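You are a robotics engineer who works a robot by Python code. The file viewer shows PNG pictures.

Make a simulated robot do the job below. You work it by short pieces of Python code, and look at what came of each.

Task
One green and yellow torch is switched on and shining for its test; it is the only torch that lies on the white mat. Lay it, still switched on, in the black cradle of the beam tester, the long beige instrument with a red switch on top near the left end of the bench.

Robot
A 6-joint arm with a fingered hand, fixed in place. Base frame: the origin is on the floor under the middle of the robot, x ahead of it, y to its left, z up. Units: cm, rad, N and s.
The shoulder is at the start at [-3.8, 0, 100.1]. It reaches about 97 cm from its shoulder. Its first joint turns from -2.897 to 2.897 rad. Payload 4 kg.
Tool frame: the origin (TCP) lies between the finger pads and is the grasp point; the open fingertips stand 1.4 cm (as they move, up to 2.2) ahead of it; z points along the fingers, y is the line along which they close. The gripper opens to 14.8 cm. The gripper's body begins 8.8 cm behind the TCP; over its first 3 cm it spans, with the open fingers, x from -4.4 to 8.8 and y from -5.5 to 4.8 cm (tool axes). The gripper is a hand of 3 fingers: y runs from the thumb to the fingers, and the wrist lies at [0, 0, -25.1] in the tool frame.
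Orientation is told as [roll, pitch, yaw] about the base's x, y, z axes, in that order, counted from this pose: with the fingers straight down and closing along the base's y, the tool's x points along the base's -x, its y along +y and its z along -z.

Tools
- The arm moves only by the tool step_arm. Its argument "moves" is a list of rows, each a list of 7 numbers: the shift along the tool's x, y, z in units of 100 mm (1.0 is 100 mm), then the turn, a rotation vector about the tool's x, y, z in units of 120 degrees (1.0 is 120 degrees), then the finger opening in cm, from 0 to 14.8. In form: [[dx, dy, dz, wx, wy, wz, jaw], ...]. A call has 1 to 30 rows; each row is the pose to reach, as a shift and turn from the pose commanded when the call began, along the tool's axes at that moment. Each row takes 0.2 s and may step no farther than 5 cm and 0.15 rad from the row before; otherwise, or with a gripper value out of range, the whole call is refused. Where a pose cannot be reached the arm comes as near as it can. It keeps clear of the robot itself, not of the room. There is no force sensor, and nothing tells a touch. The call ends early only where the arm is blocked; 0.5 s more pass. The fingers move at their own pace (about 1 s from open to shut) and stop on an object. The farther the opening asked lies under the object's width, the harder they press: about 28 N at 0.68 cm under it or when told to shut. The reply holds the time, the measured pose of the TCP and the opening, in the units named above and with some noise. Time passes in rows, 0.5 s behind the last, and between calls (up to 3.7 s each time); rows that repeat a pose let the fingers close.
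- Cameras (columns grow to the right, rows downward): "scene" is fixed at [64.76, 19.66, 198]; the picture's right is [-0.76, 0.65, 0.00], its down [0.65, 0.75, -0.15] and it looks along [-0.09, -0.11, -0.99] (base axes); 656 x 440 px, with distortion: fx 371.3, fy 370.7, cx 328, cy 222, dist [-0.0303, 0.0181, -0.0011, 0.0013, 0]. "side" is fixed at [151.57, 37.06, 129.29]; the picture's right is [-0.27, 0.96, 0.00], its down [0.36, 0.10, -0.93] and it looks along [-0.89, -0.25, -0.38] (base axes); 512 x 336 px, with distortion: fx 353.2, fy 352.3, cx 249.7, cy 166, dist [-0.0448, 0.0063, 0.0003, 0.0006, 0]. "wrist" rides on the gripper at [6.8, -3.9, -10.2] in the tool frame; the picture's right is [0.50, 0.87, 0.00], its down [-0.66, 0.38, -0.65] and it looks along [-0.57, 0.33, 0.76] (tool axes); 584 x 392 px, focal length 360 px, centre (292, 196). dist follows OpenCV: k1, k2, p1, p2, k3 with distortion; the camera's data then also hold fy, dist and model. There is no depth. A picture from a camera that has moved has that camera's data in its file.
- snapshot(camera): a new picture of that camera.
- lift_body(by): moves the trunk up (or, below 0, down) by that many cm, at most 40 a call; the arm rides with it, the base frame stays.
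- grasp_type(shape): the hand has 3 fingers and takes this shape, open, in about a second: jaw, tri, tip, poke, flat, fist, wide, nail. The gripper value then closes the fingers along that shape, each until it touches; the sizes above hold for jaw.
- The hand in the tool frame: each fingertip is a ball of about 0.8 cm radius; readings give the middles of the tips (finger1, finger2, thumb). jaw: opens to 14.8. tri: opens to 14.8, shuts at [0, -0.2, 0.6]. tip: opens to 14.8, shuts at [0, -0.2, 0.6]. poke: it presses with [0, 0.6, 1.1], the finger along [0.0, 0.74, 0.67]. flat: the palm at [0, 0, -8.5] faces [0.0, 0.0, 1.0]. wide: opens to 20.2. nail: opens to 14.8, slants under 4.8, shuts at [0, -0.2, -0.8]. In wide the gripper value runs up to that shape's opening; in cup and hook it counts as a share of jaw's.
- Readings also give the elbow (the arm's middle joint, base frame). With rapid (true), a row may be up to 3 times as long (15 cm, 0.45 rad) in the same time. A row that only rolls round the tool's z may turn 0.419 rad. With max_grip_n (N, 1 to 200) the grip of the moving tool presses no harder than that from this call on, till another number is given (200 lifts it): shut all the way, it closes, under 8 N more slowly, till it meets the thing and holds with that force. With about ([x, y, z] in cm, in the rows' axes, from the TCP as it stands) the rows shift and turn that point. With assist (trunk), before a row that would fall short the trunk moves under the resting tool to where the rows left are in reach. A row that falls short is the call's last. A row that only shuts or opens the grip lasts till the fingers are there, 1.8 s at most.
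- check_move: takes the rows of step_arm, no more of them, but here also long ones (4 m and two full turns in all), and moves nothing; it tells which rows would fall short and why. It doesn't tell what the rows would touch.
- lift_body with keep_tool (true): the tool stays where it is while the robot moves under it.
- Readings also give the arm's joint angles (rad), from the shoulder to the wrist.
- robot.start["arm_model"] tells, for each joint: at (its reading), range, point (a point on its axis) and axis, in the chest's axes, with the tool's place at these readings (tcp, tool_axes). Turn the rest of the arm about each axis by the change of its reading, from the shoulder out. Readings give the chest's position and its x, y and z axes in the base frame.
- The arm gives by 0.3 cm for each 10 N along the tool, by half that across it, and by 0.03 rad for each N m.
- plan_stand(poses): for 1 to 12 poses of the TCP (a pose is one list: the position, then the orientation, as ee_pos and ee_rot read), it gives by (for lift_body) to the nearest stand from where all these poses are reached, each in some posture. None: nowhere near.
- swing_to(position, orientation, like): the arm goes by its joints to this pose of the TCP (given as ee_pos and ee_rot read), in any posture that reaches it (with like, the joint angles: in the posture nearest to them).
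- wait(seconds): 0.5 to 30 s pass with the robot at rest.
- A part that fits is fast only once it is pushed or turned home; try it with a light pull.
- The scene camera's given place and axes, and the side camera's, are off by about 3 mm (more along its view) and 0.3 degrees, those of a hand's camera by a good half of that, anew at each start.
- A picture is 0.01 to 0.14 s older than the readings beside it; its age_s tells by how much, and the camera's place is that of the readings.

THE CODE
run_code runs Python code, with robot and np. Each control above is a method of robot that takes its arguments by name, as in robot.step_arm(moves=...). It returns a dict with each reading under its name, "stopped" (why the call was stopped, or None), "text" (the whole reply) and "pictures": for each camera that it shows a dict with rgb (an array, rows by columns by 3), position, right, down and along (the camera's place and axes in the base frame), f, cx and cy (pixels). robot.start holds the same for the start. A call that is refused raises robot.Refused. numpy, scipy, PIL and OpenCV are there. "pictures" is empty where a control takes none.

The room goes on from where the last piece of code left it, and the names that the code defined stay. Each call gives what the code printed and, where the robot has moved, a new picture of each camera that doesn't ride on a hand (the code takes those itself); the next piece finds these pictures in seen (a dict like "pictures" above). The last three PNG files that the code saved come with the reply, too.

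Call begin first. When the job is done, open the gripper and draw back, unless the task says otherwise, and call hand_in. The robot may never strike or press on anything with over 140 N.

Request:
begin()

```text
The code runs in /workdir/runs/start0.
t: 0.0
ee_pos: [45.5, 21.71, 104.2]
ee_rot: [0.0, 0.002, -0.001]
width: 14.78
shape: jaw
fingertips: [[7.1, 4.07, 0.62], [-7.15, 4.17, 0.63], [-0.03, -8.19, 0.56]]
joint angles: [-0.473, 0.258, 0.0, 1.332, -0.091, 1.375, -1.087]
elbow: [14.83, 6.11, 132.26]
trunk travel left (down, up): [-15.0, 16.7]
chest position: [-6.66, -0.05, 100.56]
chest axes: [[0.9806, -0.0002, -0.196], [0.0002, 1.0, 0.0], [0.196, 0.0, 0.9806]]
at 0 s; pictures: scene, side
```

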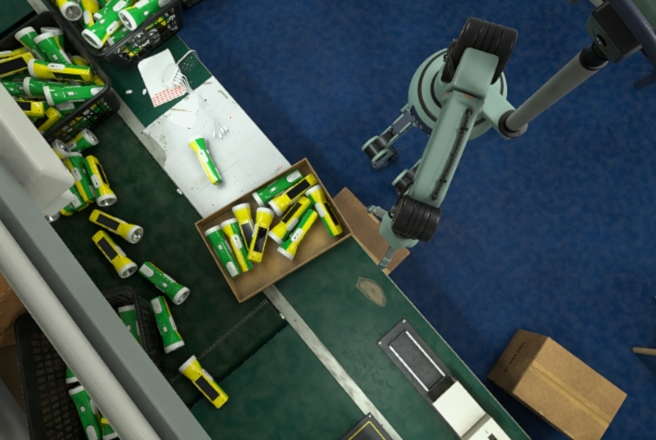

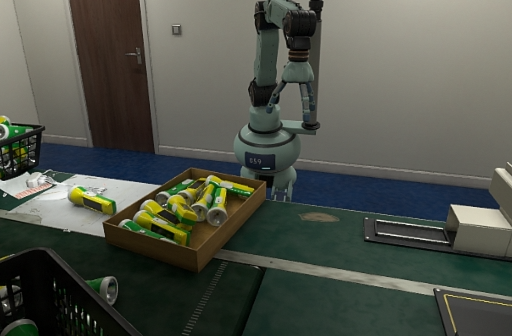

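```python
import cv2
from PIL import Image
print({k:v for k,v in robot.start.items() if k not in ('pictures','text')})
for c,p in robot.start['pictures'].items():
    print(c,{k:v for k,v in p.items() if k!='rgb'})
def save(rgb,name,box=None,s=2):
    im=Image.fromarray(rgb)
    if box: im=im.crop(box)
    im=im.resize((int(im.width*s),int(im.height*s)),Image.BICUBIC)
    im.save(name)
P=robot.start['pictures']
save(P['scene']['rgb'],'a.png',s=2)
save(P['side']['rgb'],'b.png',s=3)
w=robot.snapshot(camera='wrist')
print(w.keys())
save(w['pictures']['wrist']['rgb'],'c.png',s=2)
print({k:v for k,v in w['pictures']['wrist'].items() if k!='rgb'})
```

```text
{'stopped': None, 't': 0.0, 'ee_pos': [45.5, 21.71, 104.2], 'ee_rot': [0.0, 0.002, -0.001], 'width': 14.78, 'shape': 'jaw', 'fingertips': [[7.1, 4.07, 0.62], [-7.15, 4.17, 0.63], [-0.03, -8.19, 0.56]], 'joint angles': [-0.473, 0.258, 0.0, 1.332, -0.091, 1.375, -1.087], 'elbow': [14.83, 6.11, 132.26], 'trunk travel left (down, up)': [-15.0, 16.7], 'chest position': [-6.66, -0.05, 100.56], 'chest axes': [[0.9806, -0.0002, -0.196], [0.0002, 1.0, 0.0], [0.196, 0.0, 0.9806]], 'arm_model': {'at': [-0.47316, 0.25831, 0.0, 1.33169, -0.09146, 1.37584, -1.08751], 'range': [[-2.86234, 2.86234], [-1.46608, 2.05949], [0.0, 0.0], [0.03491, 2.56563], [-2.86234, 2.86234], [-2.00713, 2.00713], [-3.00197, 3.00197]], 'point': [[3.0, 0.0, -16.75], [3.0, 0.0, 0.0], [5.55, 1.31, 10.86], [14.78, 6.03, 35.23], [24.69, 11.1, 38.82], [45.61, 21.81, 38.37], [46.98, 21.81, 31.5]], 'axis': [[0.0, 0.0, -1.0], [-0.4557, 0.8901, 0.0], [0.0, 0.0, 0.0], [-0.4557, 0.8901, 0.0], [0.89, 0.4556, -0.0192], [-0.4553, 0.8856, -0.0913], [0.1966, 0.0, -0.9805]], 'slides': [False, False, False, False, False, False, False], 'tcp': [50.53, 21.81, 13.79], 'tool_axes':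 [[-0.9805, 0.0003, -0.1966], [0.0003, 1.0, 0.0001], [0.1966, 0.0, -0.9805]]}}
scene {'position': array([ 64.76,  19.66, 198.  ]), 'right': array([-0.7576,  0.6527,  0.    ]), 'down': array([ 0.6458,  0.7496, -0.1452]), 'along': array([-0.0948, -0.11  , -0.9894]), 'f': 371.3, 'cx': 328.0, 'cy': 222.0, 'fy': 370.7, 'dist': array([-0.0303,  0.0181, -0.0011,  0.0013,  0.    ]), 'model': 'radial', 'age_s': 0.047}
wrist {'position': array([ 38.85,  17.9 , 114.51]), 'right': array([-0.4999,  0.8661, -0.0014]), 'down': array([0.6545, 0.3788, 0.6544]), 'along': array([ 0.5672,  0.3262, -0.7561]), 'f': 360.2, 'cx': 292.0, 'cy': 196.0, 'age_s': 0.028}
side {'position': array([151.57,  37.06, 129.29]), 'right': array([-0.2718,  0.9624,  0.    ]), 'down': array([ 0.3633,  0.1026, -0.926 ]), 'along': array([-0.8911, -0.2516, -0.3775]), 'f': 353.2, 'cx': 249.7, 'cy': 166.0, 'fy': 352.3, 'dist': array([-0.0448,  0.0063,  0.0003,  0.0006,  0.    ]), 'model': 'radial', 'age_s': 0.036}
dict_keys(['stopped', 'text', 'taken', 'pictures'])
{'position': array([ 38.85,  17.9 , 114.51]), 'right': array([-0.4999,  0.8661, -0.0014]), 'down': array([0.6545, 0.3788, 0.6544]), 'along': array([ 0.5672,  0.3262, -0.7561]), 'f': 360.2, 'cx': 292.0, 'cy': 196.0, 'age_s': 0.028}
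at 0 s; pictures: a.png, b.png, c.png
```

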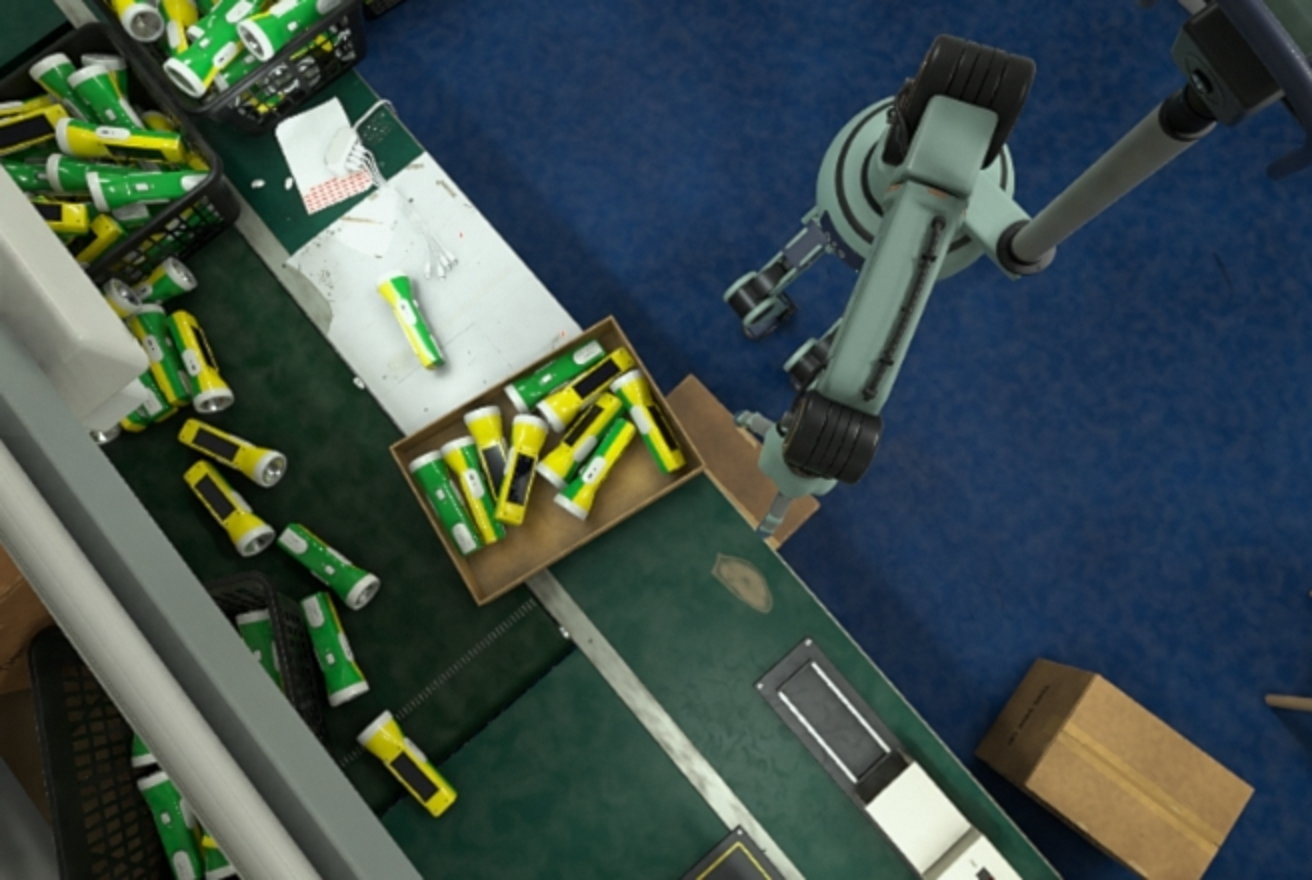

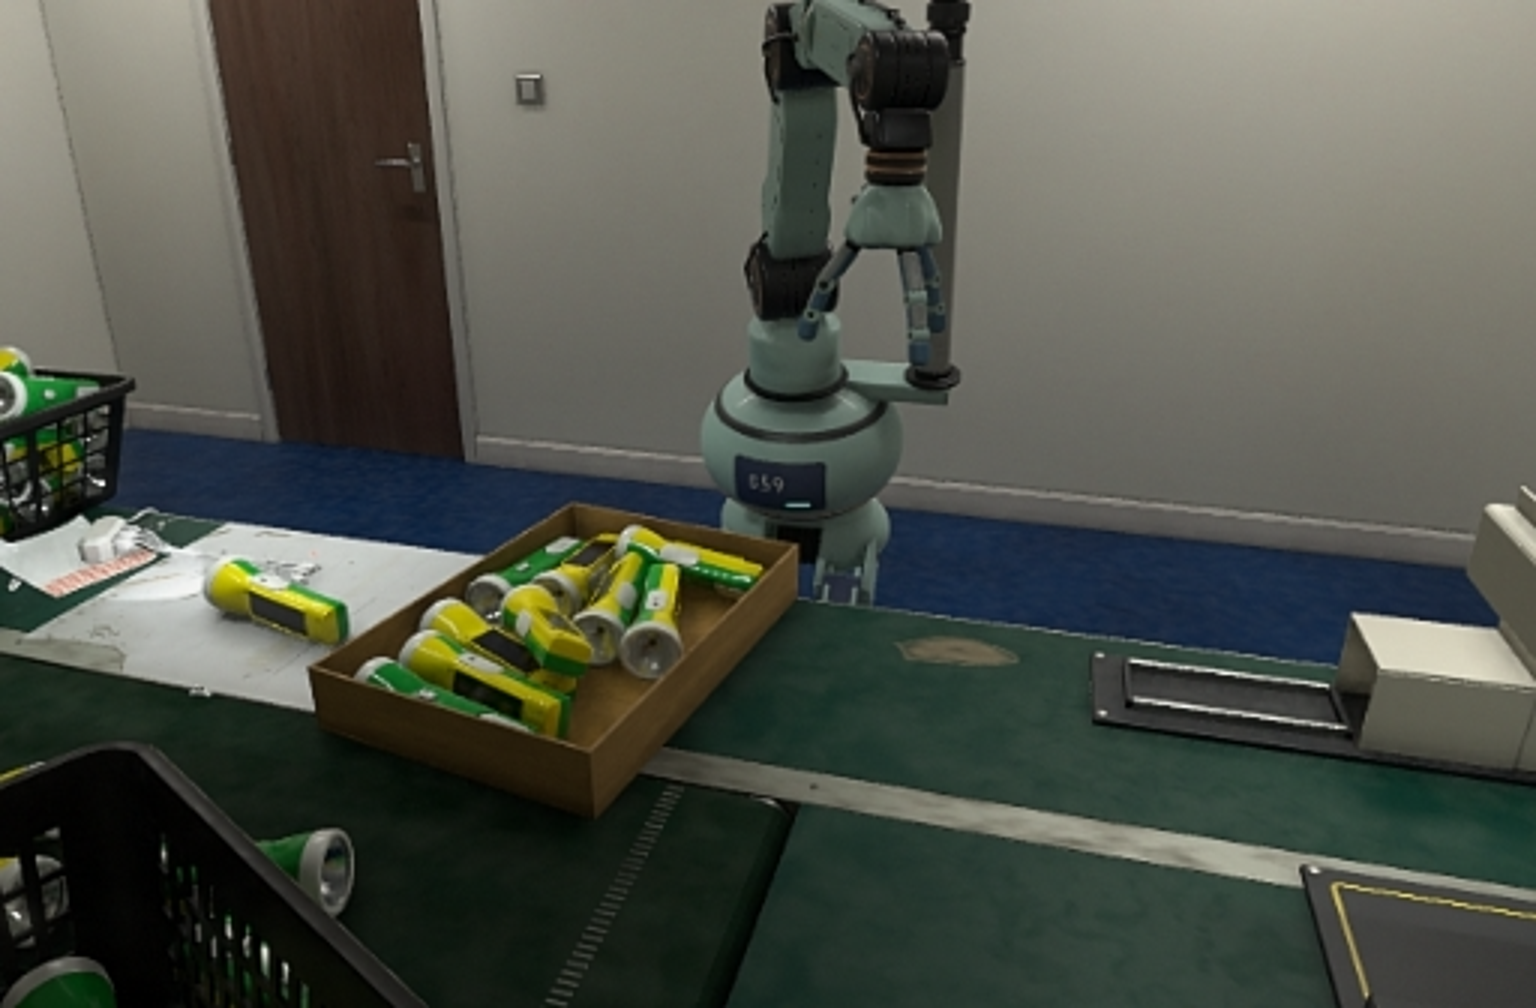

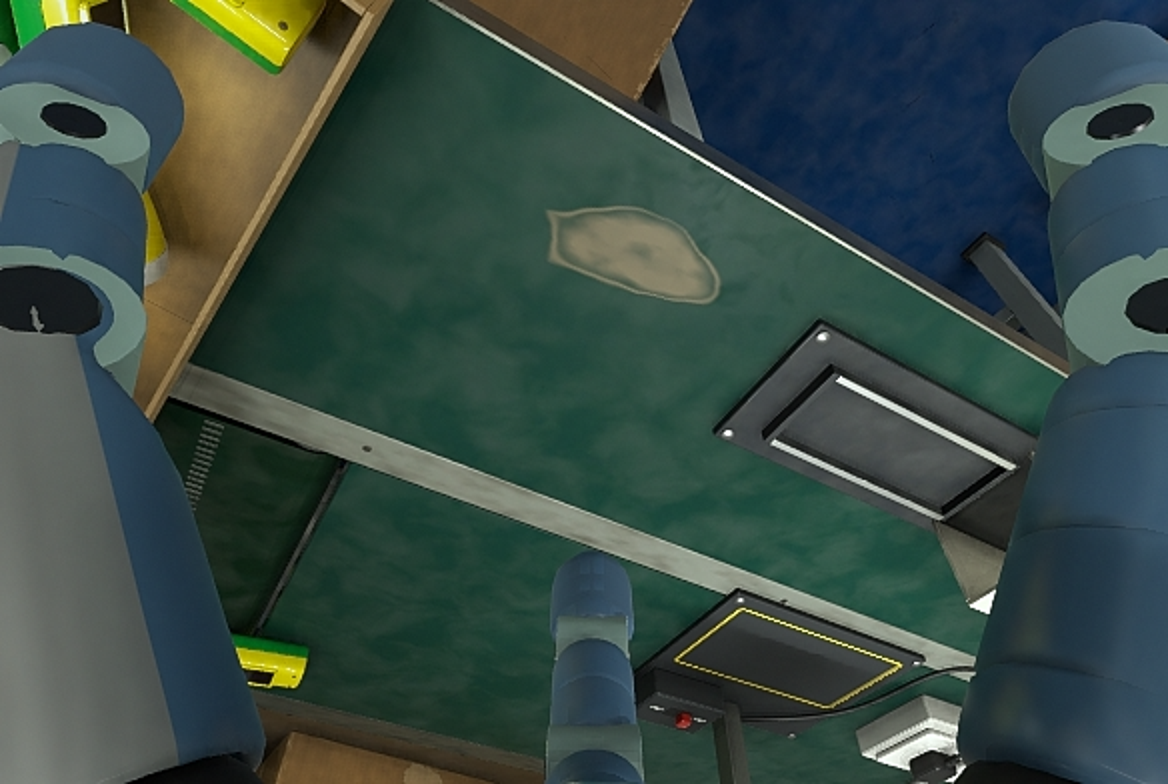

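```python
from scipy.spatial.transform import Rotation as Rot
np.set_printoptions(precision=2,suppress=True)
def camK(p):
    return np.array([[p['f'],0,p['cx']],[0,p.get('fy',p['f']),p['cy']],[0,0,1.]]), np.array(p.get('dist',np.zeros(5)),float)
def ray(p,uv):
    K,d=camK(p)
    x,y=cv2.undistortPoints(np.array([[uv]],float),K,d)[0,0]
    v=x*np.array(p['right'])+y*np.array(p['down'])+np.array(p['along'])
    return np.array(p['position'],float),v/np.linalg.norm(v)
def atz(p,uv,z):
    o,v=ray(p,uv); return o+v*(z-o[2])/v[2]
def tri(*obs):
    A=np.zeros((3,3));b=np.zeros(3);rs=[]
    for p,uv in obs:
        o,v=ray(p,uv);M=np.eye(3)-np.outer(v,v);A+=M;b+=M@o;rs.append((o,M))
    X=np.linalg.solve(A,b)
    return X,np.array([np.linalg.norm(M@(X-o)) for o,M in rs])
def proj(p,X):
    K,d=camK(p)
    X=np.atleast_2d(X)-np.array(p['position'])
    C=np.stack([X@np.array(p['right']),X@np.array(p['down']),X@np.array(p['along'])],1)
    return cv2.projectPoints(C.astype(float),np.zeros(3),np.zeros(3),K,d)[0][:,0]
S,D,W0=P['scene'],P['side'],w['pictures']['wrist']
print('screw1',tri((S,(808/2,643/2)),(D,(1100/3,656/3)),(W0,(823/2,337/2))))
print('screw2',tri((S,(760/2,686/2)),(D,(1102/3,713/3)),(W0,(727/2,434/2))))
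print('rail1 a',tri((S,(812/2,662/2)),(D,(1129/3,661/3)),(W0,(838/2,379/2))))
print('rail1 b',tri((S,(889/2,751/2)),(D,(1331/3,686/3)),(W0,(1015/2,467/2))))
print('rail2 a',tri((S,(779/2,692/2)),(D,(1132/3,703/3)),(W0,(772/2,441/2))))
print('rail2 b',tri((S,(856/2,781/2)),(D,(1345/3,727/3)),(W0,(942/2,517/2))))
print('torch head',tri((S,(392/2,280/2)),(D,(215/3,582/3))))
print('torch tail',tri((S,(436/2,364/2)),(D,(340/3,622/3))))
print('box corner',tri((S,(479/2,604/2)),(D,(592/3,752/3))))
print('box corner',tri((S,(391/2,447/2)),(D,(310/3,667/3))))
print('box corner',tri((S,(612/2,316/2)),(D,(574/3,504/3))))
print('box corner',tri((S,(704/2,470/2)),(D,(797/3,545/3))))
print('mat corner',tri((S,(427/2,152/2)),(D,(228/3,523/3))))
save(S['rgb'],'a.png',box=(160,110,260,210),s=9)
save(D['rgb'],'b.png',box=(30,160,140,240),s=9)
save(D['rgb'],'c.png',box=(350,150,512,280),s=7)
```

```text
screw1 (array([55.7 , 46.06, 75.87]), array([0.41, 0.3 , 0.13]))
screw2 (array([66.04, 46.01, 75.91]), array([0.42, 0.3 , 0.13]))
rail1 a (array([57.38, 48.58, 76.77]), array([0.31, 0.29, 0.08]))
rail1 b (array([57.3 , 66.51, 76.76]), array([0.33, 0.24, 0.11]))
rail2 a (array([64.43, 48.64, 76.52]), array([0.32, 0.38, 0.1 ]))
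rail2 b (array([64.24, 66.32, 76.79]), array([0.42, 0.31, 0.13]))
torch head (array([ 69.34, -45.28,  77.81]), array([0.93, 0.93]))
torch tail (array([ 72.36, -28.24,  77.33]), array([0.17, 0.17]))
box corner (array([90.7 ,  7.68, 81.37]), array([0.13, 0.13]))
box corner (array([ 86.06, -20.76,  81.27]), array([0.24, 0.24]))
box corner (array([ 45.27, -14.33,  81.08]), array([0.26, 0.26]))
box corner (array([50.69, 14.37, 81.73]), array([0.44, 0.44]))
mat corner (array([ 49.75, -61.51,  74.76]), array([0.51, 0.51]))
at 0 s; pictures: a.png, b.png, c.png
```

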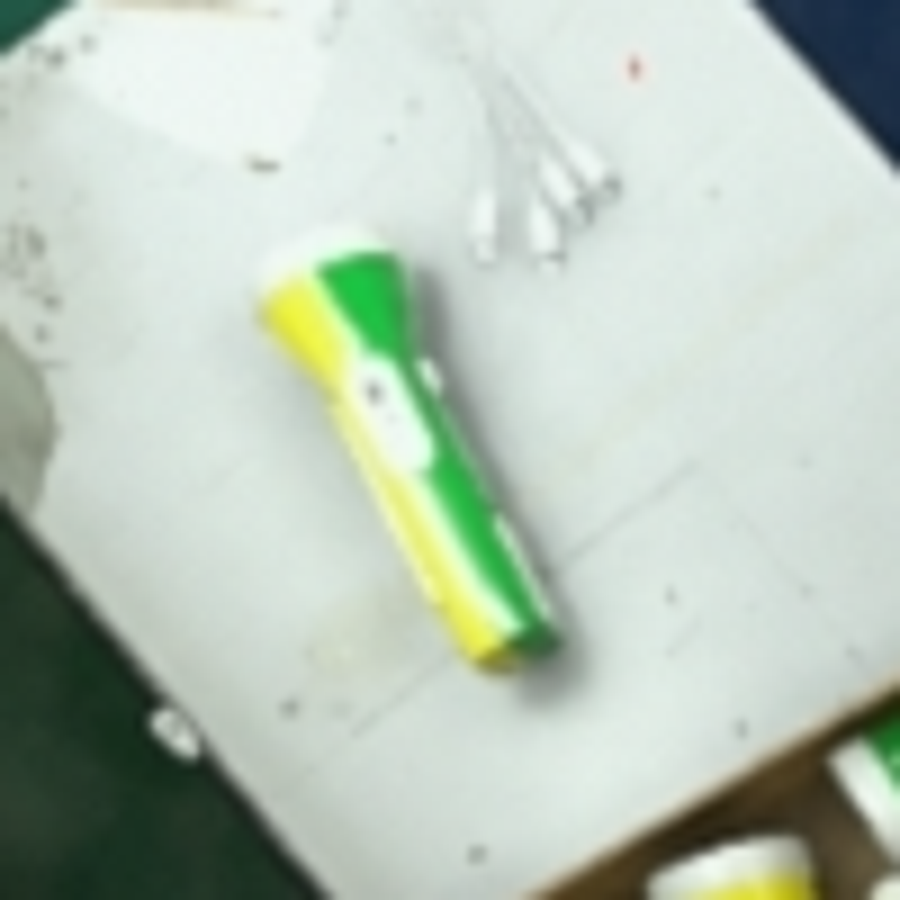

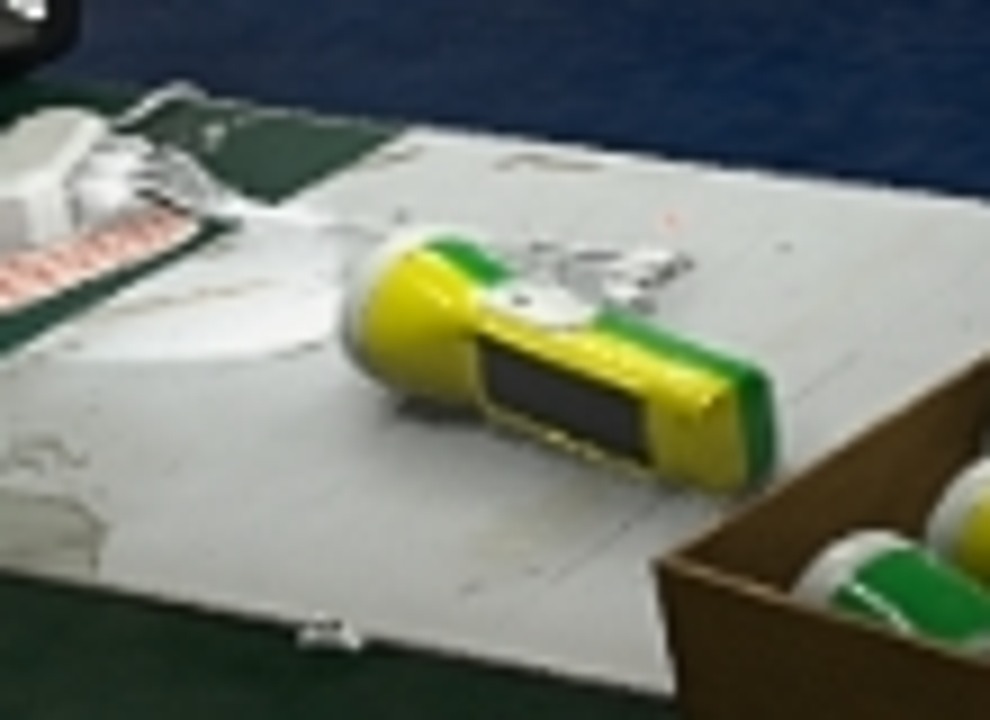

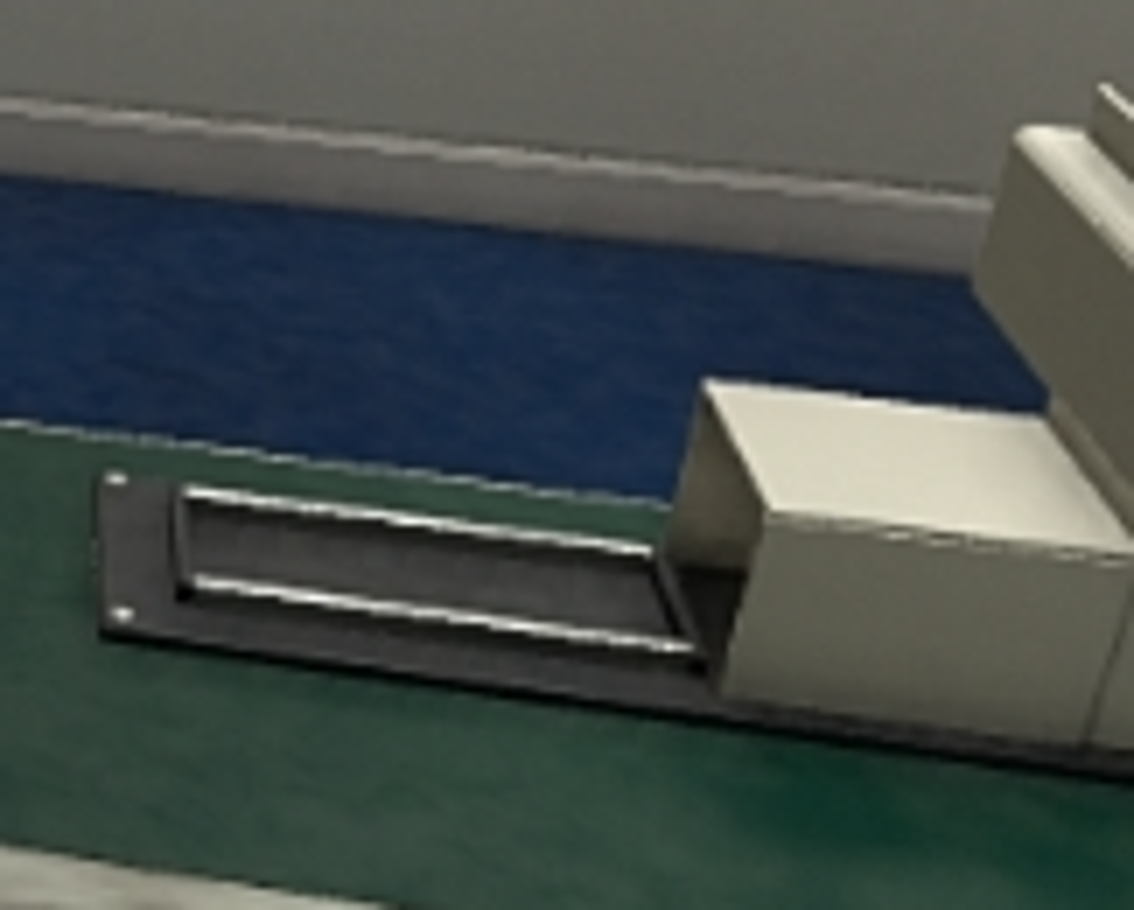

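```python
R0=np.diag([-1.,1,-1])
def Rof(rpy): return Rot.from_euler('xyz',rpy).as_matrix()@R0
def rpyof(R): return Rot.from_matrix(R@R0).as_euler('xyz')
def Rtilt(yaw,az,tilt):
    # fingers lean by tilt towards azimuth az (deg)
    a=np.radians(az); ax=np.array([np.sin(a),-np.cos(a),0])
    return Rot.from_rotvec(ax*np.radians(tilt)).as_matrix()@Rof([0,0,np.radians(yaw)])
print(Rtilt(0,0,20)[:,2])
for name,pos,yaw,az in (('torch',[71,-36,77.5],-100,-10),('torch',[71,-36,77.5],-100,-100),('torch',[71,-36,77.5],-100,-28),('cradle',[61,57,78.5],90,0),('cradle',[61,57,78.5],90,90),('cradle',[61,57,78.5],90,42)):
    for tilt in (0,15,25,35):
        try:
            r=robot.plan_stand(poses=[list(pos)+list(map(float,rpyof(Rtilt(yaw,az,tilt))))])
            print(name,az,tilt,r['text'])
        except Exception as e: print(name,az,tilt,'ERR',e)
```

```text
[ 0.34  0.   -0.94]
torch -10 0 by: None
torch -10 15 by: None
torch -10 25 by: None
torch -10 35 by: -10.0
torch -100 0 by: None
torch -100 15 by: None
torch -100 25 by: None
torch -100 35 by: None
torch -28 0 by: None
torch -28 15 by: None
torch -28 25 by: None
torch -28 35 by: -10.0
cradle 0 0 by: None
cradle 0 15 by: None
cradle 0 25 by: None
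cradle 0 35 by: None
cradle 90 0 by: None
cradle 90 15 by: None
cradle 90 25 by: None
cradle 90 35 by: None
cradle 42 0 by: None
cradle 42 15 by: None
cradle 42 25 by: None
cradle 42 35 by: None
at 0 s; pictures: scene, side
```

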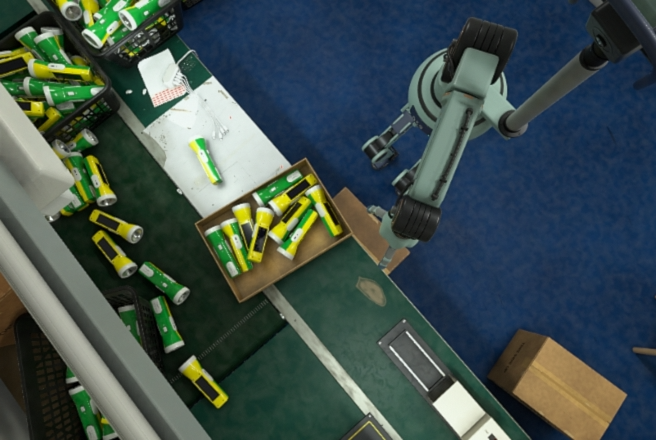

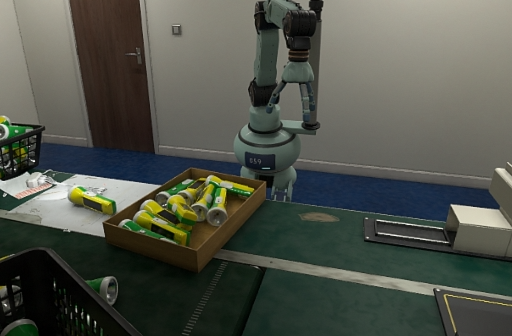

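```python
def stand(pos,R):
    try:
        r=robot.plan_stand(poses=[list(map(float,pos))+list(map(float,rpyof(R)))])
        return r.get('by')
    except Exception as e: return 'ERR '+str(e)
for name,pos,yaw,azs in (('torch',[71,-36,77.5],-100,(-10,-28,-50)),('cradle',[61,57,78.5],90,(0,20,42,60,90)),('cradle',[61,54,78.5],90,(0,20,42,60,90))):
    for az in azs:
        print(name,pos,az,[(t,stand(pos,Rtilt(yaw,az,t))) for t in (30,35,40,45,50,55,60,70,80)])
```

```text
torch [71, -36, 77.5] -10 [(30, None), (35, -10.0), (40, -10.0), (45, -10.0), (50, -10.0), (55, -10.0), (60, -10.0), (70, -10.0), (80, -10.0)]
torch [71, -36, 77.5] -28 [(30, None), (35, -10.0), (40, -10.0), (45, -10.0), (50, -10.0), (55, -10.0), (60, -10.0), (70, -10.0), (80, -10.0)]
torch [71, -36, 77.5] -50 [(30, None), (35, None), (40, -10.0), (45, -10.0), (50, -10.0), (55, -10.0), (60, -10.0), (70, -10.0), (80, -10.0)]
cradle [61, 57, 78.5] 0 [(30, None), (35, None), (40, None), (45, None), (50, None), (55, None), (60, None), (70, None), (80, None)]
cradle [61, 57, 78.5] 20 [(30, None), (35, None), (40, None), (45, None), (50, -10.0), (55, -10.0), (60, -10.0), (70, -10.0), (80, -10.0)]
cradle [61, 57, 78.5] 42 [(30, None), (35, None), (40, None), (45, -10.0), (50, -10.0), (55, -10.0), (60, -10.0), (70, -10.0), (80, -10.0)]
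cradle [61, 57, 78.5] 60 [(30, None), (35, None), (40, None), (45, -10.0), (50, -10.0), (55, -10.0), (60, -10.0), (70, -10.0), (80, -10.0)]
cradle [61, 57, 78.5] 90 [(30, None), (35, None), (40, None), (45, None), (50, None), (55, None), (60, None), (70, None), (80, None)]
cradle [61, 54, 78.5] 0 [(30, None), (35, None), (40, None), (45, None), (50, None), (55, None), (60, -10.0), (70, -10.0), (80, -10.0)]
cradle [61, 54, 78.5] 20 [(30, None), (35, None), (40, -10.0), (45, -10.0), (50, -10.0), (55, -10.0), (60, -10.0), (70, -10.0), (80, -10.0)]
cradle [61, 54, 78.5] 42 [(30, None), (35, None), (40, -10.0), (45, -10.0), (50, -10.0), (55, -10.0), (60, -10.0), (70, -10.0), (80, -10.0)]
cradle [61, 54, 78.5] 60 [(30, None), (35, None), (40, -10.0), (45, -10.0), (50, -10.0), (55, -10.0), (60, -10.0), (70, -10.0), (80, -10.0)]
cradle [61, 54, 78.5] 90 [(30, None), (35, None), (40, None), (45, None), (50, None), (55, None), (60, None), (70, None), (80, None)]
at 0 s; pictures: scene, side
```

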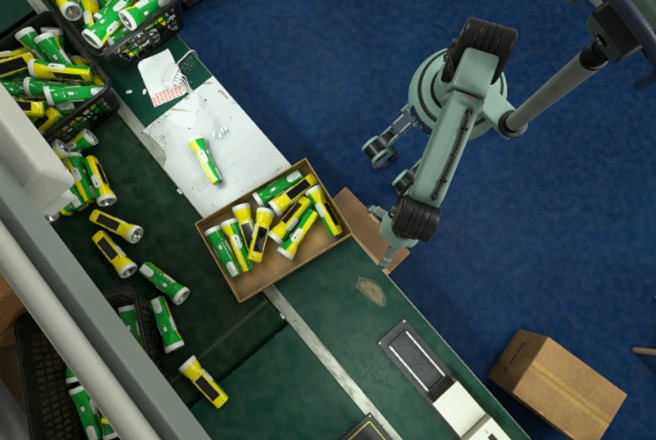

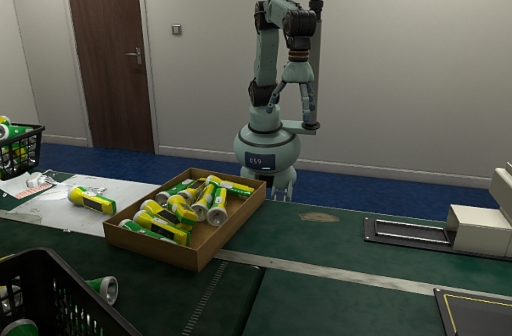

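```python
r=robot.lift_body(by=-10,keep_tool=True)
print(r['text'])
last=r
```

```text
t: 2.1
ee_pos: [45.53, 21.8, 104.32]
ee_rot: [0.0, 0.0, -0.001]
width: 14.78
shape: jaw
fingertips: [[7.1, 4.07, 0.62], [-7.15, 4.17, 0.63], [-0.03, -8.19, 0.56]]
joint angles: [-0.536, 0.195, 0.0, 1.066, -0.122, 1.672, -1.059]
elbow: [15.74, 5.49, 122.13]
trunk travel left (down, up): [-5.0, 26.7]
chest position: [-5.01, 0.05, 90.15]
chest axes: [[0.9717, 0.0, -0.2363], [0.0, 1.0, 0.0], [0.2363, 0.0, 0.9717]]
at 2 s; pictures: scene, side
```

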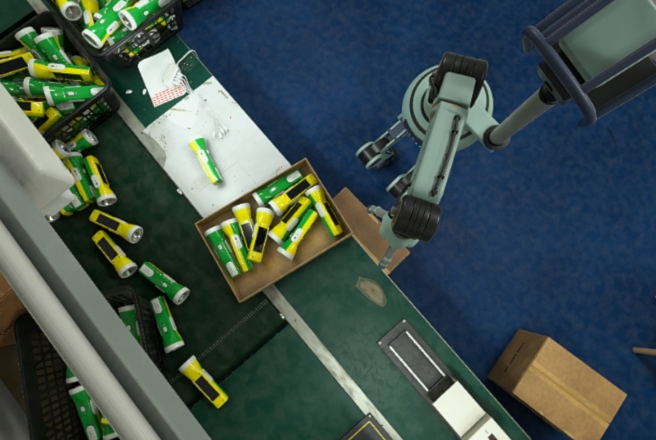

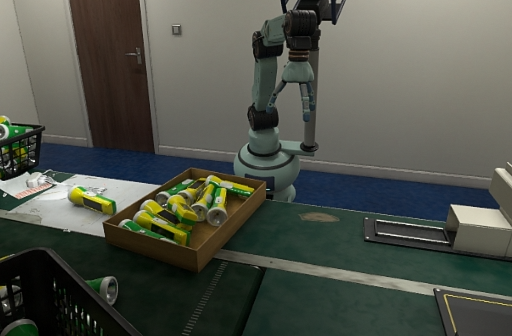

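```python
from scipy.optimize import least_squares
AM=robot.start['arm_model']
at=np.array(AM['at']);pts=np.array(AM['point']);axs=np.array(AM['axis']);rng=np.array(AM['range'])
def fk(q,st,full=False):
    R=np.eye(3);t=np.zeros(3);js=[]
    for i in range(7):
        js.append(R@pts[i]+t)
        if i==2: continue
        a=axs[i]/np.linalg.norm(axs[i])
        Ri=Rot.from_rotvec(a*(q[i]-at[i])).as_matrix()
        t=R@(pts[i]-Ri@pts[i])+t; R=R@Ri
    C=np.array(st['chest axes']).T;c=np.array(st['chest position'])
    p=C@(R@np.array(AM['tcp'])+t)+c
    Rt=C@R@np.array(AM['tool_axes']).T
    if full: return p,Rt,np.array([C@j+c for j in js])
    return p,Rt
p_,R_,J_=fk(last['joint angles'],last,True);print(p_,rpyof(R_),J_)
idx=[0,1,3,4,5,6]
def ik(pos,R,st,q0):
    q0=np.array(q0,float)
    def f(x):
        q=np.zeros(7);q[idx]=x
        p,Rt=fk(q,st)
        return np.r_[p-pos,20*Rot.from_matrix(Rt@R.T).as_rotvec()]
    x0=np.clip(q0[idx],rng[idx,0]+1e-3,rng[idx,1]-1e-3)
    s=least_squares(f,x0,bounds=(rng[idx,0],rng[idx,1]))
    q=np.zeros(7);q[idx]=s.x
    return q,np.linalg.norm(s.fun)
for name,pos,yaw,azs,q0 in (('torch',[71,-36,77.5],-100,(-10,-28,-50),[.45,.8,0,.5,0,1,-.3]),('cradle',[61,57,78.5],90,(20,42,60,90),[-.7,.8,0,.5,0,1,-2.3]),('cradle',[61,54,78.5],90,(20,42,60,90),[-.7,.8,0,.5,0,1,-2.3])):
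    for az in azs:
        for t in (20,30,40,50):
            q,e=ik(np.array(pos),Rtilt(yaw,az,t),last,q0)
            print(name,pos,az,t,q,round(e,2),stand(pos,Rtilt(yaw,az,t)))
```

```text
[ 45.5   21.89 104.43] [ 0. -0. -0.] [[ -6.05   0.05  73.17]
 [ -2.09   0.05  89.44]
 [  2.32   1.16  99.71]
 [ 15.58   5.66 122.19]
 [ 25.07  10.44 127.08]
 [ 45.47  21.87 129.5 ]
 [ 45.47  21.88 122.49]]
torch [71, -36, 77.5] -10 20 [ 0.52  1.11  0.    0.21  0.23  1.24 -0.34] 1.15 None
torch [71, -36, 77.5] -10 30 [ 0.54  0.89  0.    0.7   0.37  0.87 -0.49] 0.0 None
torch [71, -36, 77.5] -10 40 [ 0.55  0.77  0.    1.02  0.65  0.56 -0.78] 0.0 0.0
torch [71, -36, 77.5] -10 50 [ 0.56  0.72  0.    1.22  1.24  0.39 -1.36] 0.0 0.0
torch [71, -36, 77.5] -28 20 [ 0.48  1.1   0.    0.21  0.1   1.23 -0.29] 0.92 None
torch [71, -36, 77.5] -28 30 [ 0.48  0.85  0.    0.76  0.12  0.79 -0.33] 0.0 None
torch [71, -36, 77.5] -28 40 [ 0.47  0.73  0.    1.07  0.16  0.43 -0.37] 0.0 0.0
torch [71, -36, 77.5] -28 50 [ 0.47  0.68  0.    1.27  0.41  0.11 -0.62] 0.0 0.0
torch [71, -36, 77.5] -50 20 [ 0.44  1.1   0.    0.21 -0.05  1.25 -0.23] 1.41 None
torch [71, -36, 77.5] -50 30 [ 0.41  0.91  0.    0.62 -0.18  0.93 -0.13] 0.0 None
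torch [71, -36, 77.5] -50 40 [ 0.38  0.78  0.    0.95 -0.44  0.61  0.12] 0.0 0.0
torch [71, -36, 77.5] -50 50 [ 0.35  0.73  0.    1.15 -0.95  0.42  0.63] 0.0 0.0
cradle [61, 57, 78.5] 20 20 [-0.82  1.15  0.    0.21 -0.33  1.16 -2.33] 3.64 None
cradle [61, 57, 78.5] 20 30 [-0.84  1.17  0.    0.21 -0.43  1.09 -2.27] 1.24 None
cradle [61, 57, 78.5] 20 40 [-0.86  0.99  0.    0.63 -0.66  0.8  -2.03] 0.0 None
cradle [61, 57, 78.5] 20 50 [-0.87  0.89  0.    0.93 -1.08  0.58 -1.59] 0.0 0.0
cradle [61, 57, 78.5] 42 20 [-0.77  1.14  0.    0.21 -0.18  1.14 -2.39] 3.21 None
cradle [61, 57, 78.5] 42 30 [-0.77  1.15  0.    0.21 -0.18  1.06 -2.39] 0.56 None
cradle [61, 57, 78.5] 42 40 [-0.77  0.9   0.    0.79 -0.25  0.59 -2.29] 0.0 None
cradle [61, 57, 78.5] 42 50 [-0.76  0.81  0.    1.06 -0.49  0.25 -2.04] 0.0 0.0
cradle [61, 57, 78.5] 60 20 [-0.74  1.14  0.    0.21 -0.05  1.15 -2.44] 3.5 None
cradle [61, 57, 78.5] 60 30 [-0.72  1.15  0.    0.21  0.03  1.08 -2.48] 1.01 None
cradle [61, 57, 78.5] 60 40 [-0.7   0.94  0.    0.69  0.18  0.69 -2.61] 0.0 None
cradle [61, 57, 78.5] 60 50 [-0.67  0.84  0.    0.98  0.54  0.38 -2.97] 0.0 0.0
cradle [61, 57, 78.5] 90 20 [-0.69  1.14  0.    0.21  0.13  1.2  -2.49] 5.1 None
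cradle [61, 57, 78.5] 90 30 [-0.65  1.15  0.    0.21  0.29  1.16 -2.57] 3.49 None
cradle [61, 57, 78.5] 90 40 [-0.61  1.17  0.    0.21  0.48  1.12 -2.67] 2.06 None
cradle [61, 57, 78.5] 90 50 [-0.56  1.2   0.    0.21  0.68  1.09 -2.8 ] 0.85 None
cradle [61, 54, 78.5] 20 20 [-0.79  1.14  0.    0.21 -0.32  1.21 -2.36] 2.34 None
cradle [61, 54, 78.5] 20 30 [-0.81  1.08  0.    0.35 -0.42  1.07 -2.27] 0.0 None
cradle [61, 54, 78.5] 20 40 [-0.83  0.87  0.    0.86 -0.71  0.69 -1.96] 0.0 0.0
cradle [61, 54, 78.5] 20 50 [-0.84  0.81  0.    1.09 -1.18  0.52 -1.49] 0.0 0.0
cradle [61, 54, 78.5] 42 20 [-0.75  1.13  0.    0.21 -0.16  1.2  -2.42] 1.96 None
cradle [61, 54, 78.5] 42 30 [-0.74  0.97  0.    0.56 -0.17  0.91 -2.39] 0.0 None
cradle [61, 54, 78.5] 42 40 [-0.74  0.81  0.    0.96 -0.24  0.51 -2.31] 0.0 0.0
cradle [61, 54, 78.5] 42 50 [-0.73  0.74  0.    1.18 -0.5   0.18 -2.05] 0.0 0.0
cradle [61, 54, 78.5] 60 20 [-0.71  1.12  0.    0.21 -0.03  1.21 -2.47] 2.3 None
cradle [61, 54, 78.5] 60 30 [-0.69  1.05  0.    0.39  0.06  1.04 -2.52] 0.0 None
cradle [61, 54, 78.5] 60 40 [-0.66  0.84  0.    0.87  0.24  0.61 -2.7 ] 0.0 0.0
cradle [61, 54, 78.5] 60 50 [-0.64  0.78  0.    1.07  0.56  0.38 -3.  ] 0.63 0.0
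cradle [61, 54, 78.5] 90 20 [-0.66  1.12  0.    0.21  0.14  1.26 -2.52] 3.97 None
cradle [61, 54, 78.5] 90 30 [-0.62  1.14  0.    0.21  0.31  1.22 -2.6 ] 2.42 None
cradle [61, 54, 78.5] 90 40 [-0.57  1.16  0.    0.21  0.49  1.18 -2.7 ] 1.04 None
cradle [61, 54, 78.5] 90 50 [-0.52  1.12  0.    0.36  0.72  1.1  -2.87] 0.0 None
at 2 s; pictures: scene, side
```

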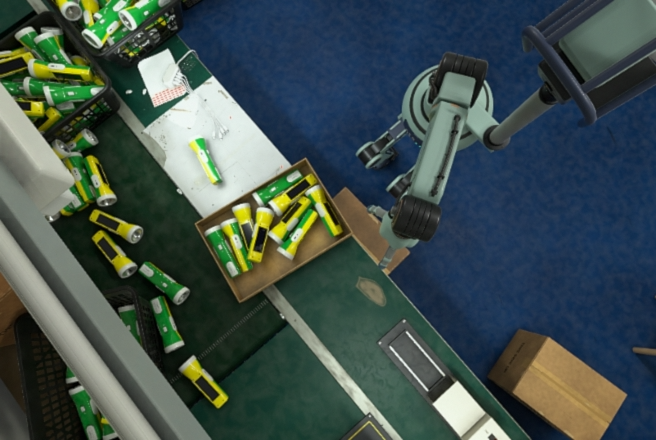

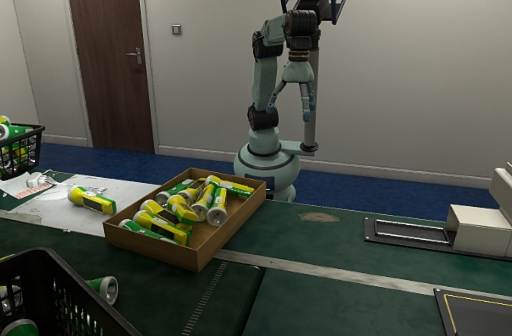

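```python
def cur(st=None):
    st=st or last
    return np.array(st['ee_pos'],float),Rof(st['ee_rot'])
def rows_for(way,jaw,step=3.5,rstep=0.11,start=None):
    p0,Rc=start or cur()
    rows=[];pa,Ra=p0,Rc
    for pb,Rb in way:
        pb=np.array(pb,float)
        rv=Rot.from_matrix(Rb@Ra.T).as_rotvec()
        n=max(1,int(np.ceil(max(np.linalg.norm(pb-pa)/step,np.linalg.norm(rv)/rstep))))
        for i in range(1,n+1):
            p=pa+(pb-pa)*i/n;R=Rot.from_rotvec(rv*i/n).as_matrix()@Ra
            rows.append([float(x) for x in np.r_[Rc.T@(p-p0)/10,Rot.from_matrix(Rc.T@R).as_rotvec()/np.radians(120),jaw]])
        pa,Ra=pb,Rb
    return rows
def brief(r):
    print('t',r['t'],'pos',r['ee_pos'],'rot',r['ee_rot'],'w',r['width'],'q',r['joint angles'],'stopped',r['stopped'],'chest',r['chest position'])
def go(way,jaw,step=3.5,rstep=0.11,check=True,**kw):
    global last
    rows=rows_for(way,jaw,step,rstep)
    assert len(rows)<=30,len(rows)
    if check:
        c=robot.check_move(moves=rows)
        print('check:',c['text'])
    return rows
def run(rows,**kw):
    global last
    last=robot.step_arm(moves=rows,**kw);brief(last);return last
def snap(cam='wrist'):
    return robot.snapshot(camera=cam)['pictures'][cam]
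Rv=Rtilt(-100,-28,28)
rows=go([([56,-8,102],Rtilt(-55,-10,14)),([64,-32,93],Rv)],14.8)
print(len(rows))
```

```text
check: every row is in reach
fingertips at the last pose, as now bent (base frame): [[69.4, -25.7, 93.2], [66.5, -39.5, 95.3], [57.0, -31.1, 88.8]]
18
at 2 s; pictures: scene, side
```

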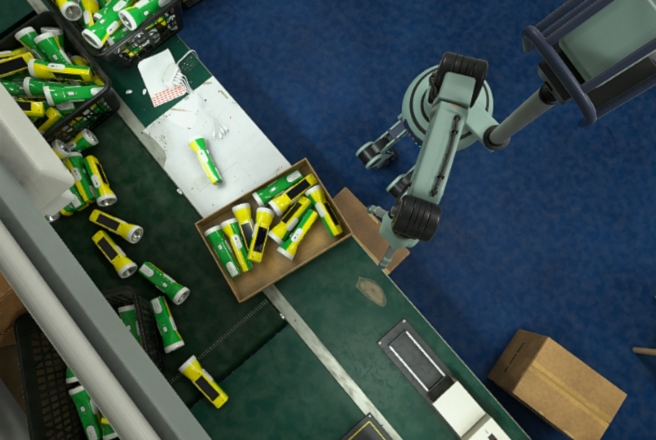

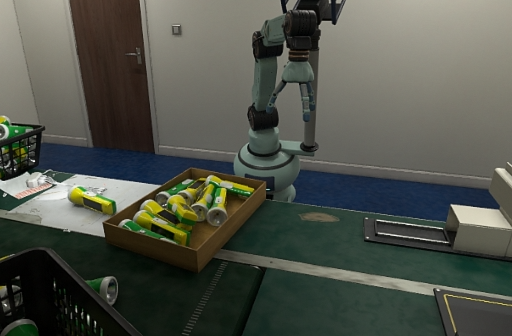

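```python
rows=go([([55,48,97],Rtilt(75,42,28))],14.8)
run(rows)
W1=snap();save(W1['rgb'],'a.png',s=2)
```

```text
check: every row is in reach
fingertips at the last pose, as now bent (base frame): [[50.1, 43.0, 92.6], [52.8, 55.8, 98.2], [62.7, 45.7, 98.5]]
t 5.2 pos [54.86, 47.85, 97.16] rot [-0.285, -0.403, 1.366] w 14.78 q [-0.787, 0.574, 0.0, 0.787, -0.188, 1.122, -2.107] stopped None chest [-5.04, 0.03, 90.16]
at 5 s; pictures: scene, side, a.png
```

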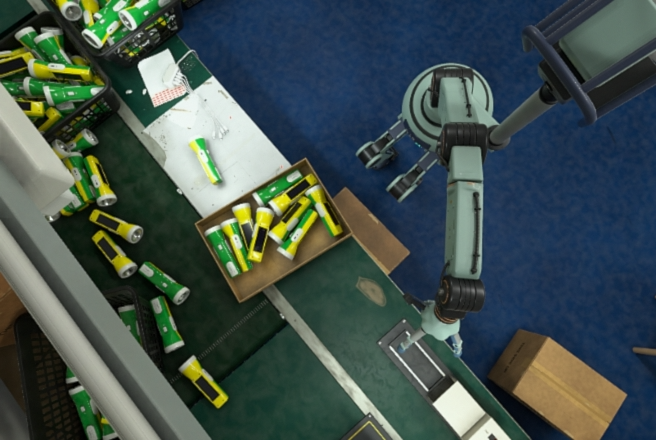

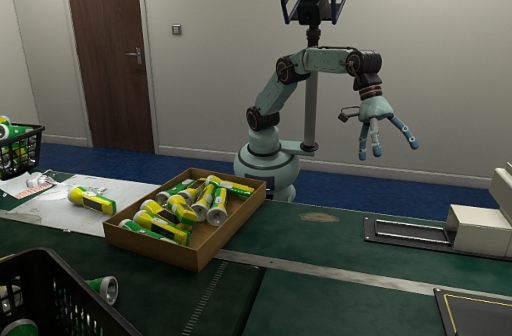

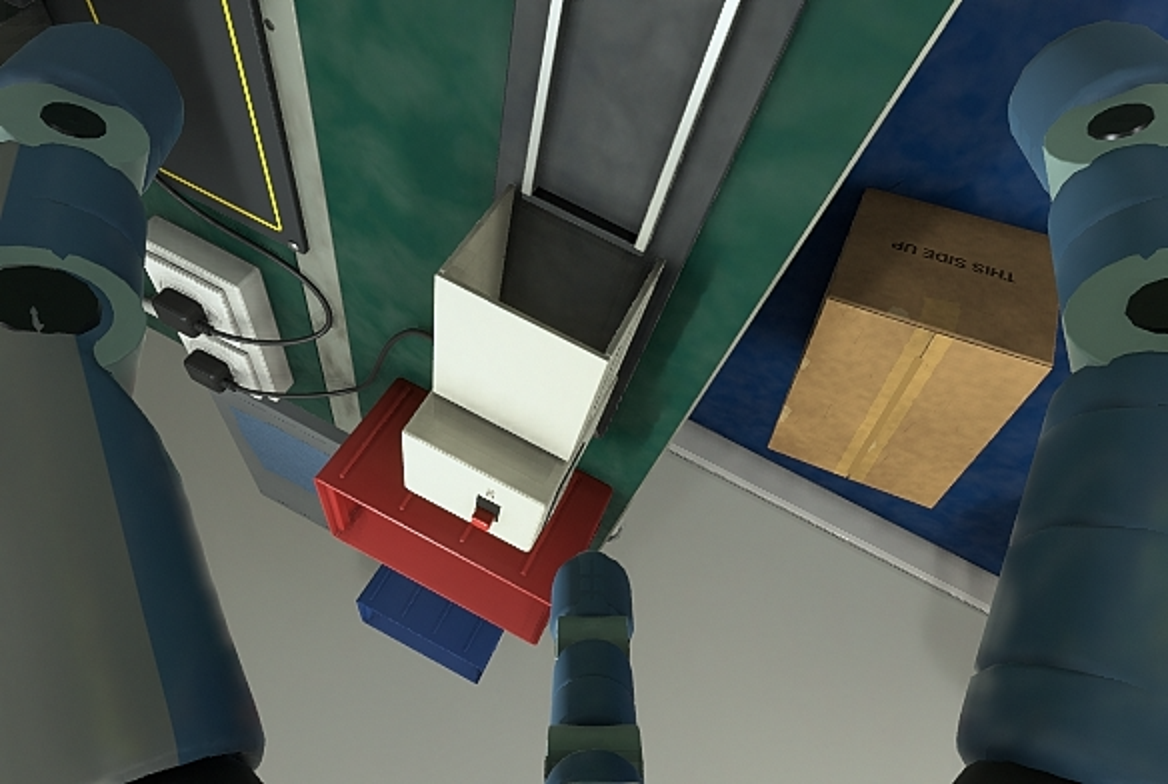

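```python
rows=go([([56,41,90],Rtilt(70,42,8))],14.8)
run(rows)
W2=snap();save(W2['rgb'],'a.png',s=2)
```

```text
check: every row is in reach
fingertips at the last pose, as now bent (base frame): [[50.0, 36.0, 88.1], [54.7, 49.3, 89.8], [63.9, 38.4, 89.7]]
t 6.4 pos [56.12, 41.11, 89.84] rot [-0.066, -0.127, 1.228] w 14.78 q [-0.677, 0.867, 0.0, 0.325, -0.136, 1.618, -2.159] stopped None chest [-5.06, 0.03, 90.16]
at 6 s; pictures: scene, side, a.png
```

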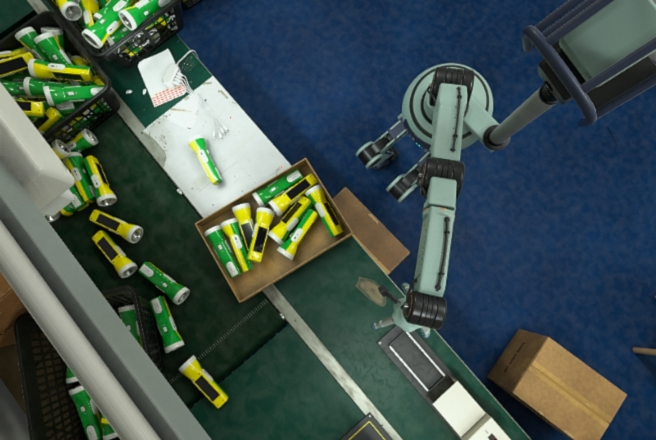

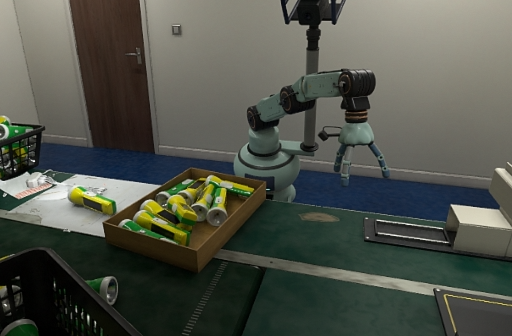

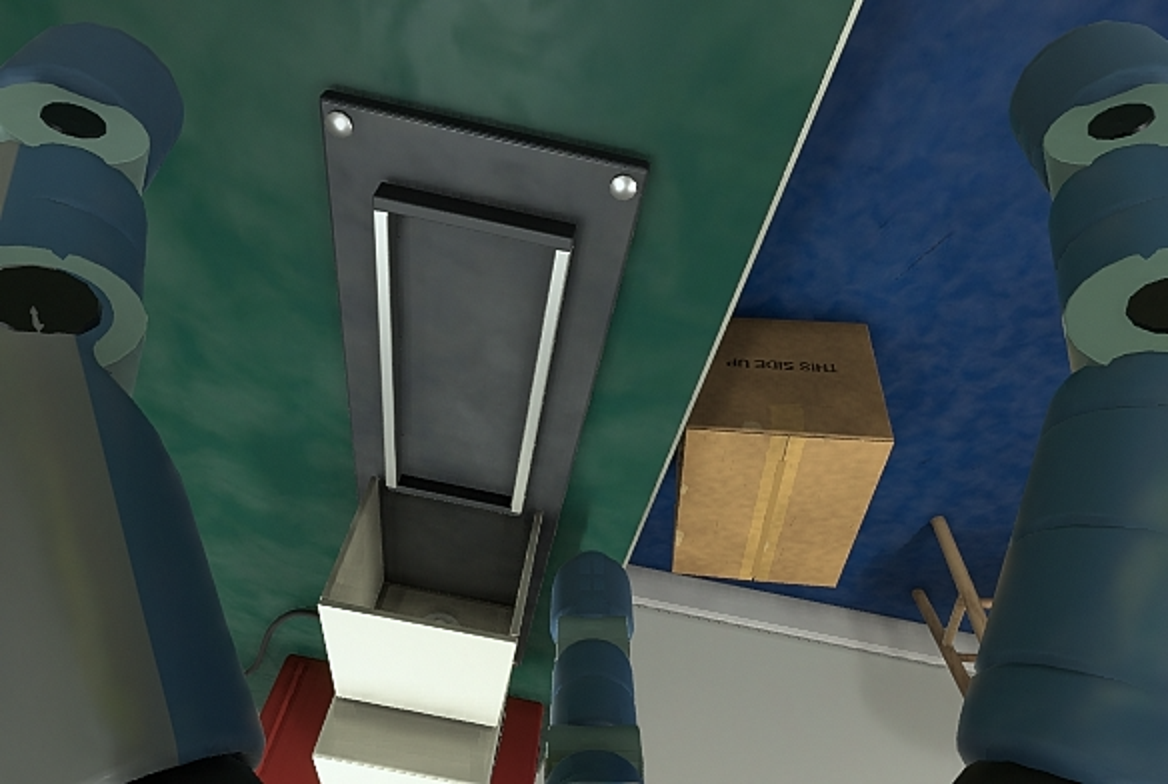

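```python
h=lambda *a:(a[0]/2-0.25,a[1]/2-0.25)
print('screw near',tri((W0,h(823,337)),(W2,h(623,186))))
print('screw far',tri((W0,h(727,434)),(W2,h(340,123))))
print('rail near, tail',tri((W0,h(838,379)),(W2,h(563,250))))
print('rail far, tail',tri((W0,h(773,441)),(W2,h(381,211))))
print('rail near, head',tri((W0,h(1015,467)),(W2,h(516,513)),(W1,h(640,250))))
print('rail far, head',tri((W0,h(942,517)),(W2,h(391,487)),(W1,h(527,195))))
print('hood top far',tri((W2,h(318,603)),(W1,h(435,276))))
print('hood top near',tri((W2,h(517,638)),(W1,h(608,359))))
print('hood bottom far',tri((W2,h(374,477)),(W1,h(513,186))))
print('hood bottom near',tri((W2,h(540,514)),(W1,h(663,259))))
save(W2['rgb'],'b.png',box=(150,70,310,280),s=5)
rows=go([([54,30,100],Rtilt(40,30,10)),([54,5,102],Rtilt(-30,0,12))],14.8)
run(rows)
rows=go([([58,-18,100],Rtilt(-75,-20,20)),([64,-32,93],Rv)],14.8)
run(rows)
T1=snap();save(T1['rgb'],'a.png',s=2)
```

```text
screw near (array([55.62, 45.68, 76.  ]), array([0.07, 0.07]))
screw far (array([65.7 , 45.42, 76.38]), array([0.03, 0.03]))
rail near, tail (array([57.28, 48.16, 77.11]), array([0.07, 0.07]))
rail far, tail (array([64.17, 48.29, 76.96]), array([0.08, 0.08]))
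rail near, head (array([57.27, 66.12, 76.74]), array([0.11, 0.03, 0.1 ]))
rail far, head (array([64.31, 66.23, 76.6 ]), array([0.04, 0.01, 0.04]))
hood top far (array([65.94, 67.4 , 83.41]), array([0.06, 0.06]))
hood top near (array([55.92, 67.07, 83.36]), array([0.09, 0.09]))
hood bottom far (array([65.63, 67.07, 75.6 ]), array([0.01, 0.01]))
hood bottom near (array([55.97, 66.05, 76.51]), array([0.03, 0.03]))
check: every row is in reach
fingertips at the last pose, as now bent (base frame): [[50.2, 12.2, 100.6], [62.2, 5.1, 103.1], [50.2, -2.0, 100.6]]
t 10.3 pos [54.2, 5.19, 101.82] rot [0.105, -0.182, -0.533] w 14.78 q [-0.124, 0.122, 0.0, 1.227, -0.056, 1.349, -0.922] stopped None chest [-5.03, 0.05, 90.16]
check: every row is in reach
fingertips at the last pose, as now bent (base frame): [[69.2, -25.8, 93.4], [66.3, -39.6, 95.5], [56.9, -31.2, 89.0]]
t 13.3 pos [63.83, -32.5, 93.06] rot [0.462, -0.147, -1.775] w 14.78 q [0.511, 0.487, 0.0, 0.99, 0.129, 0.974, -0.347] stopped None chest [-5.04, 0.07, 90.16]
at 13 s; pictures: scene, side, b.png, a.png
```

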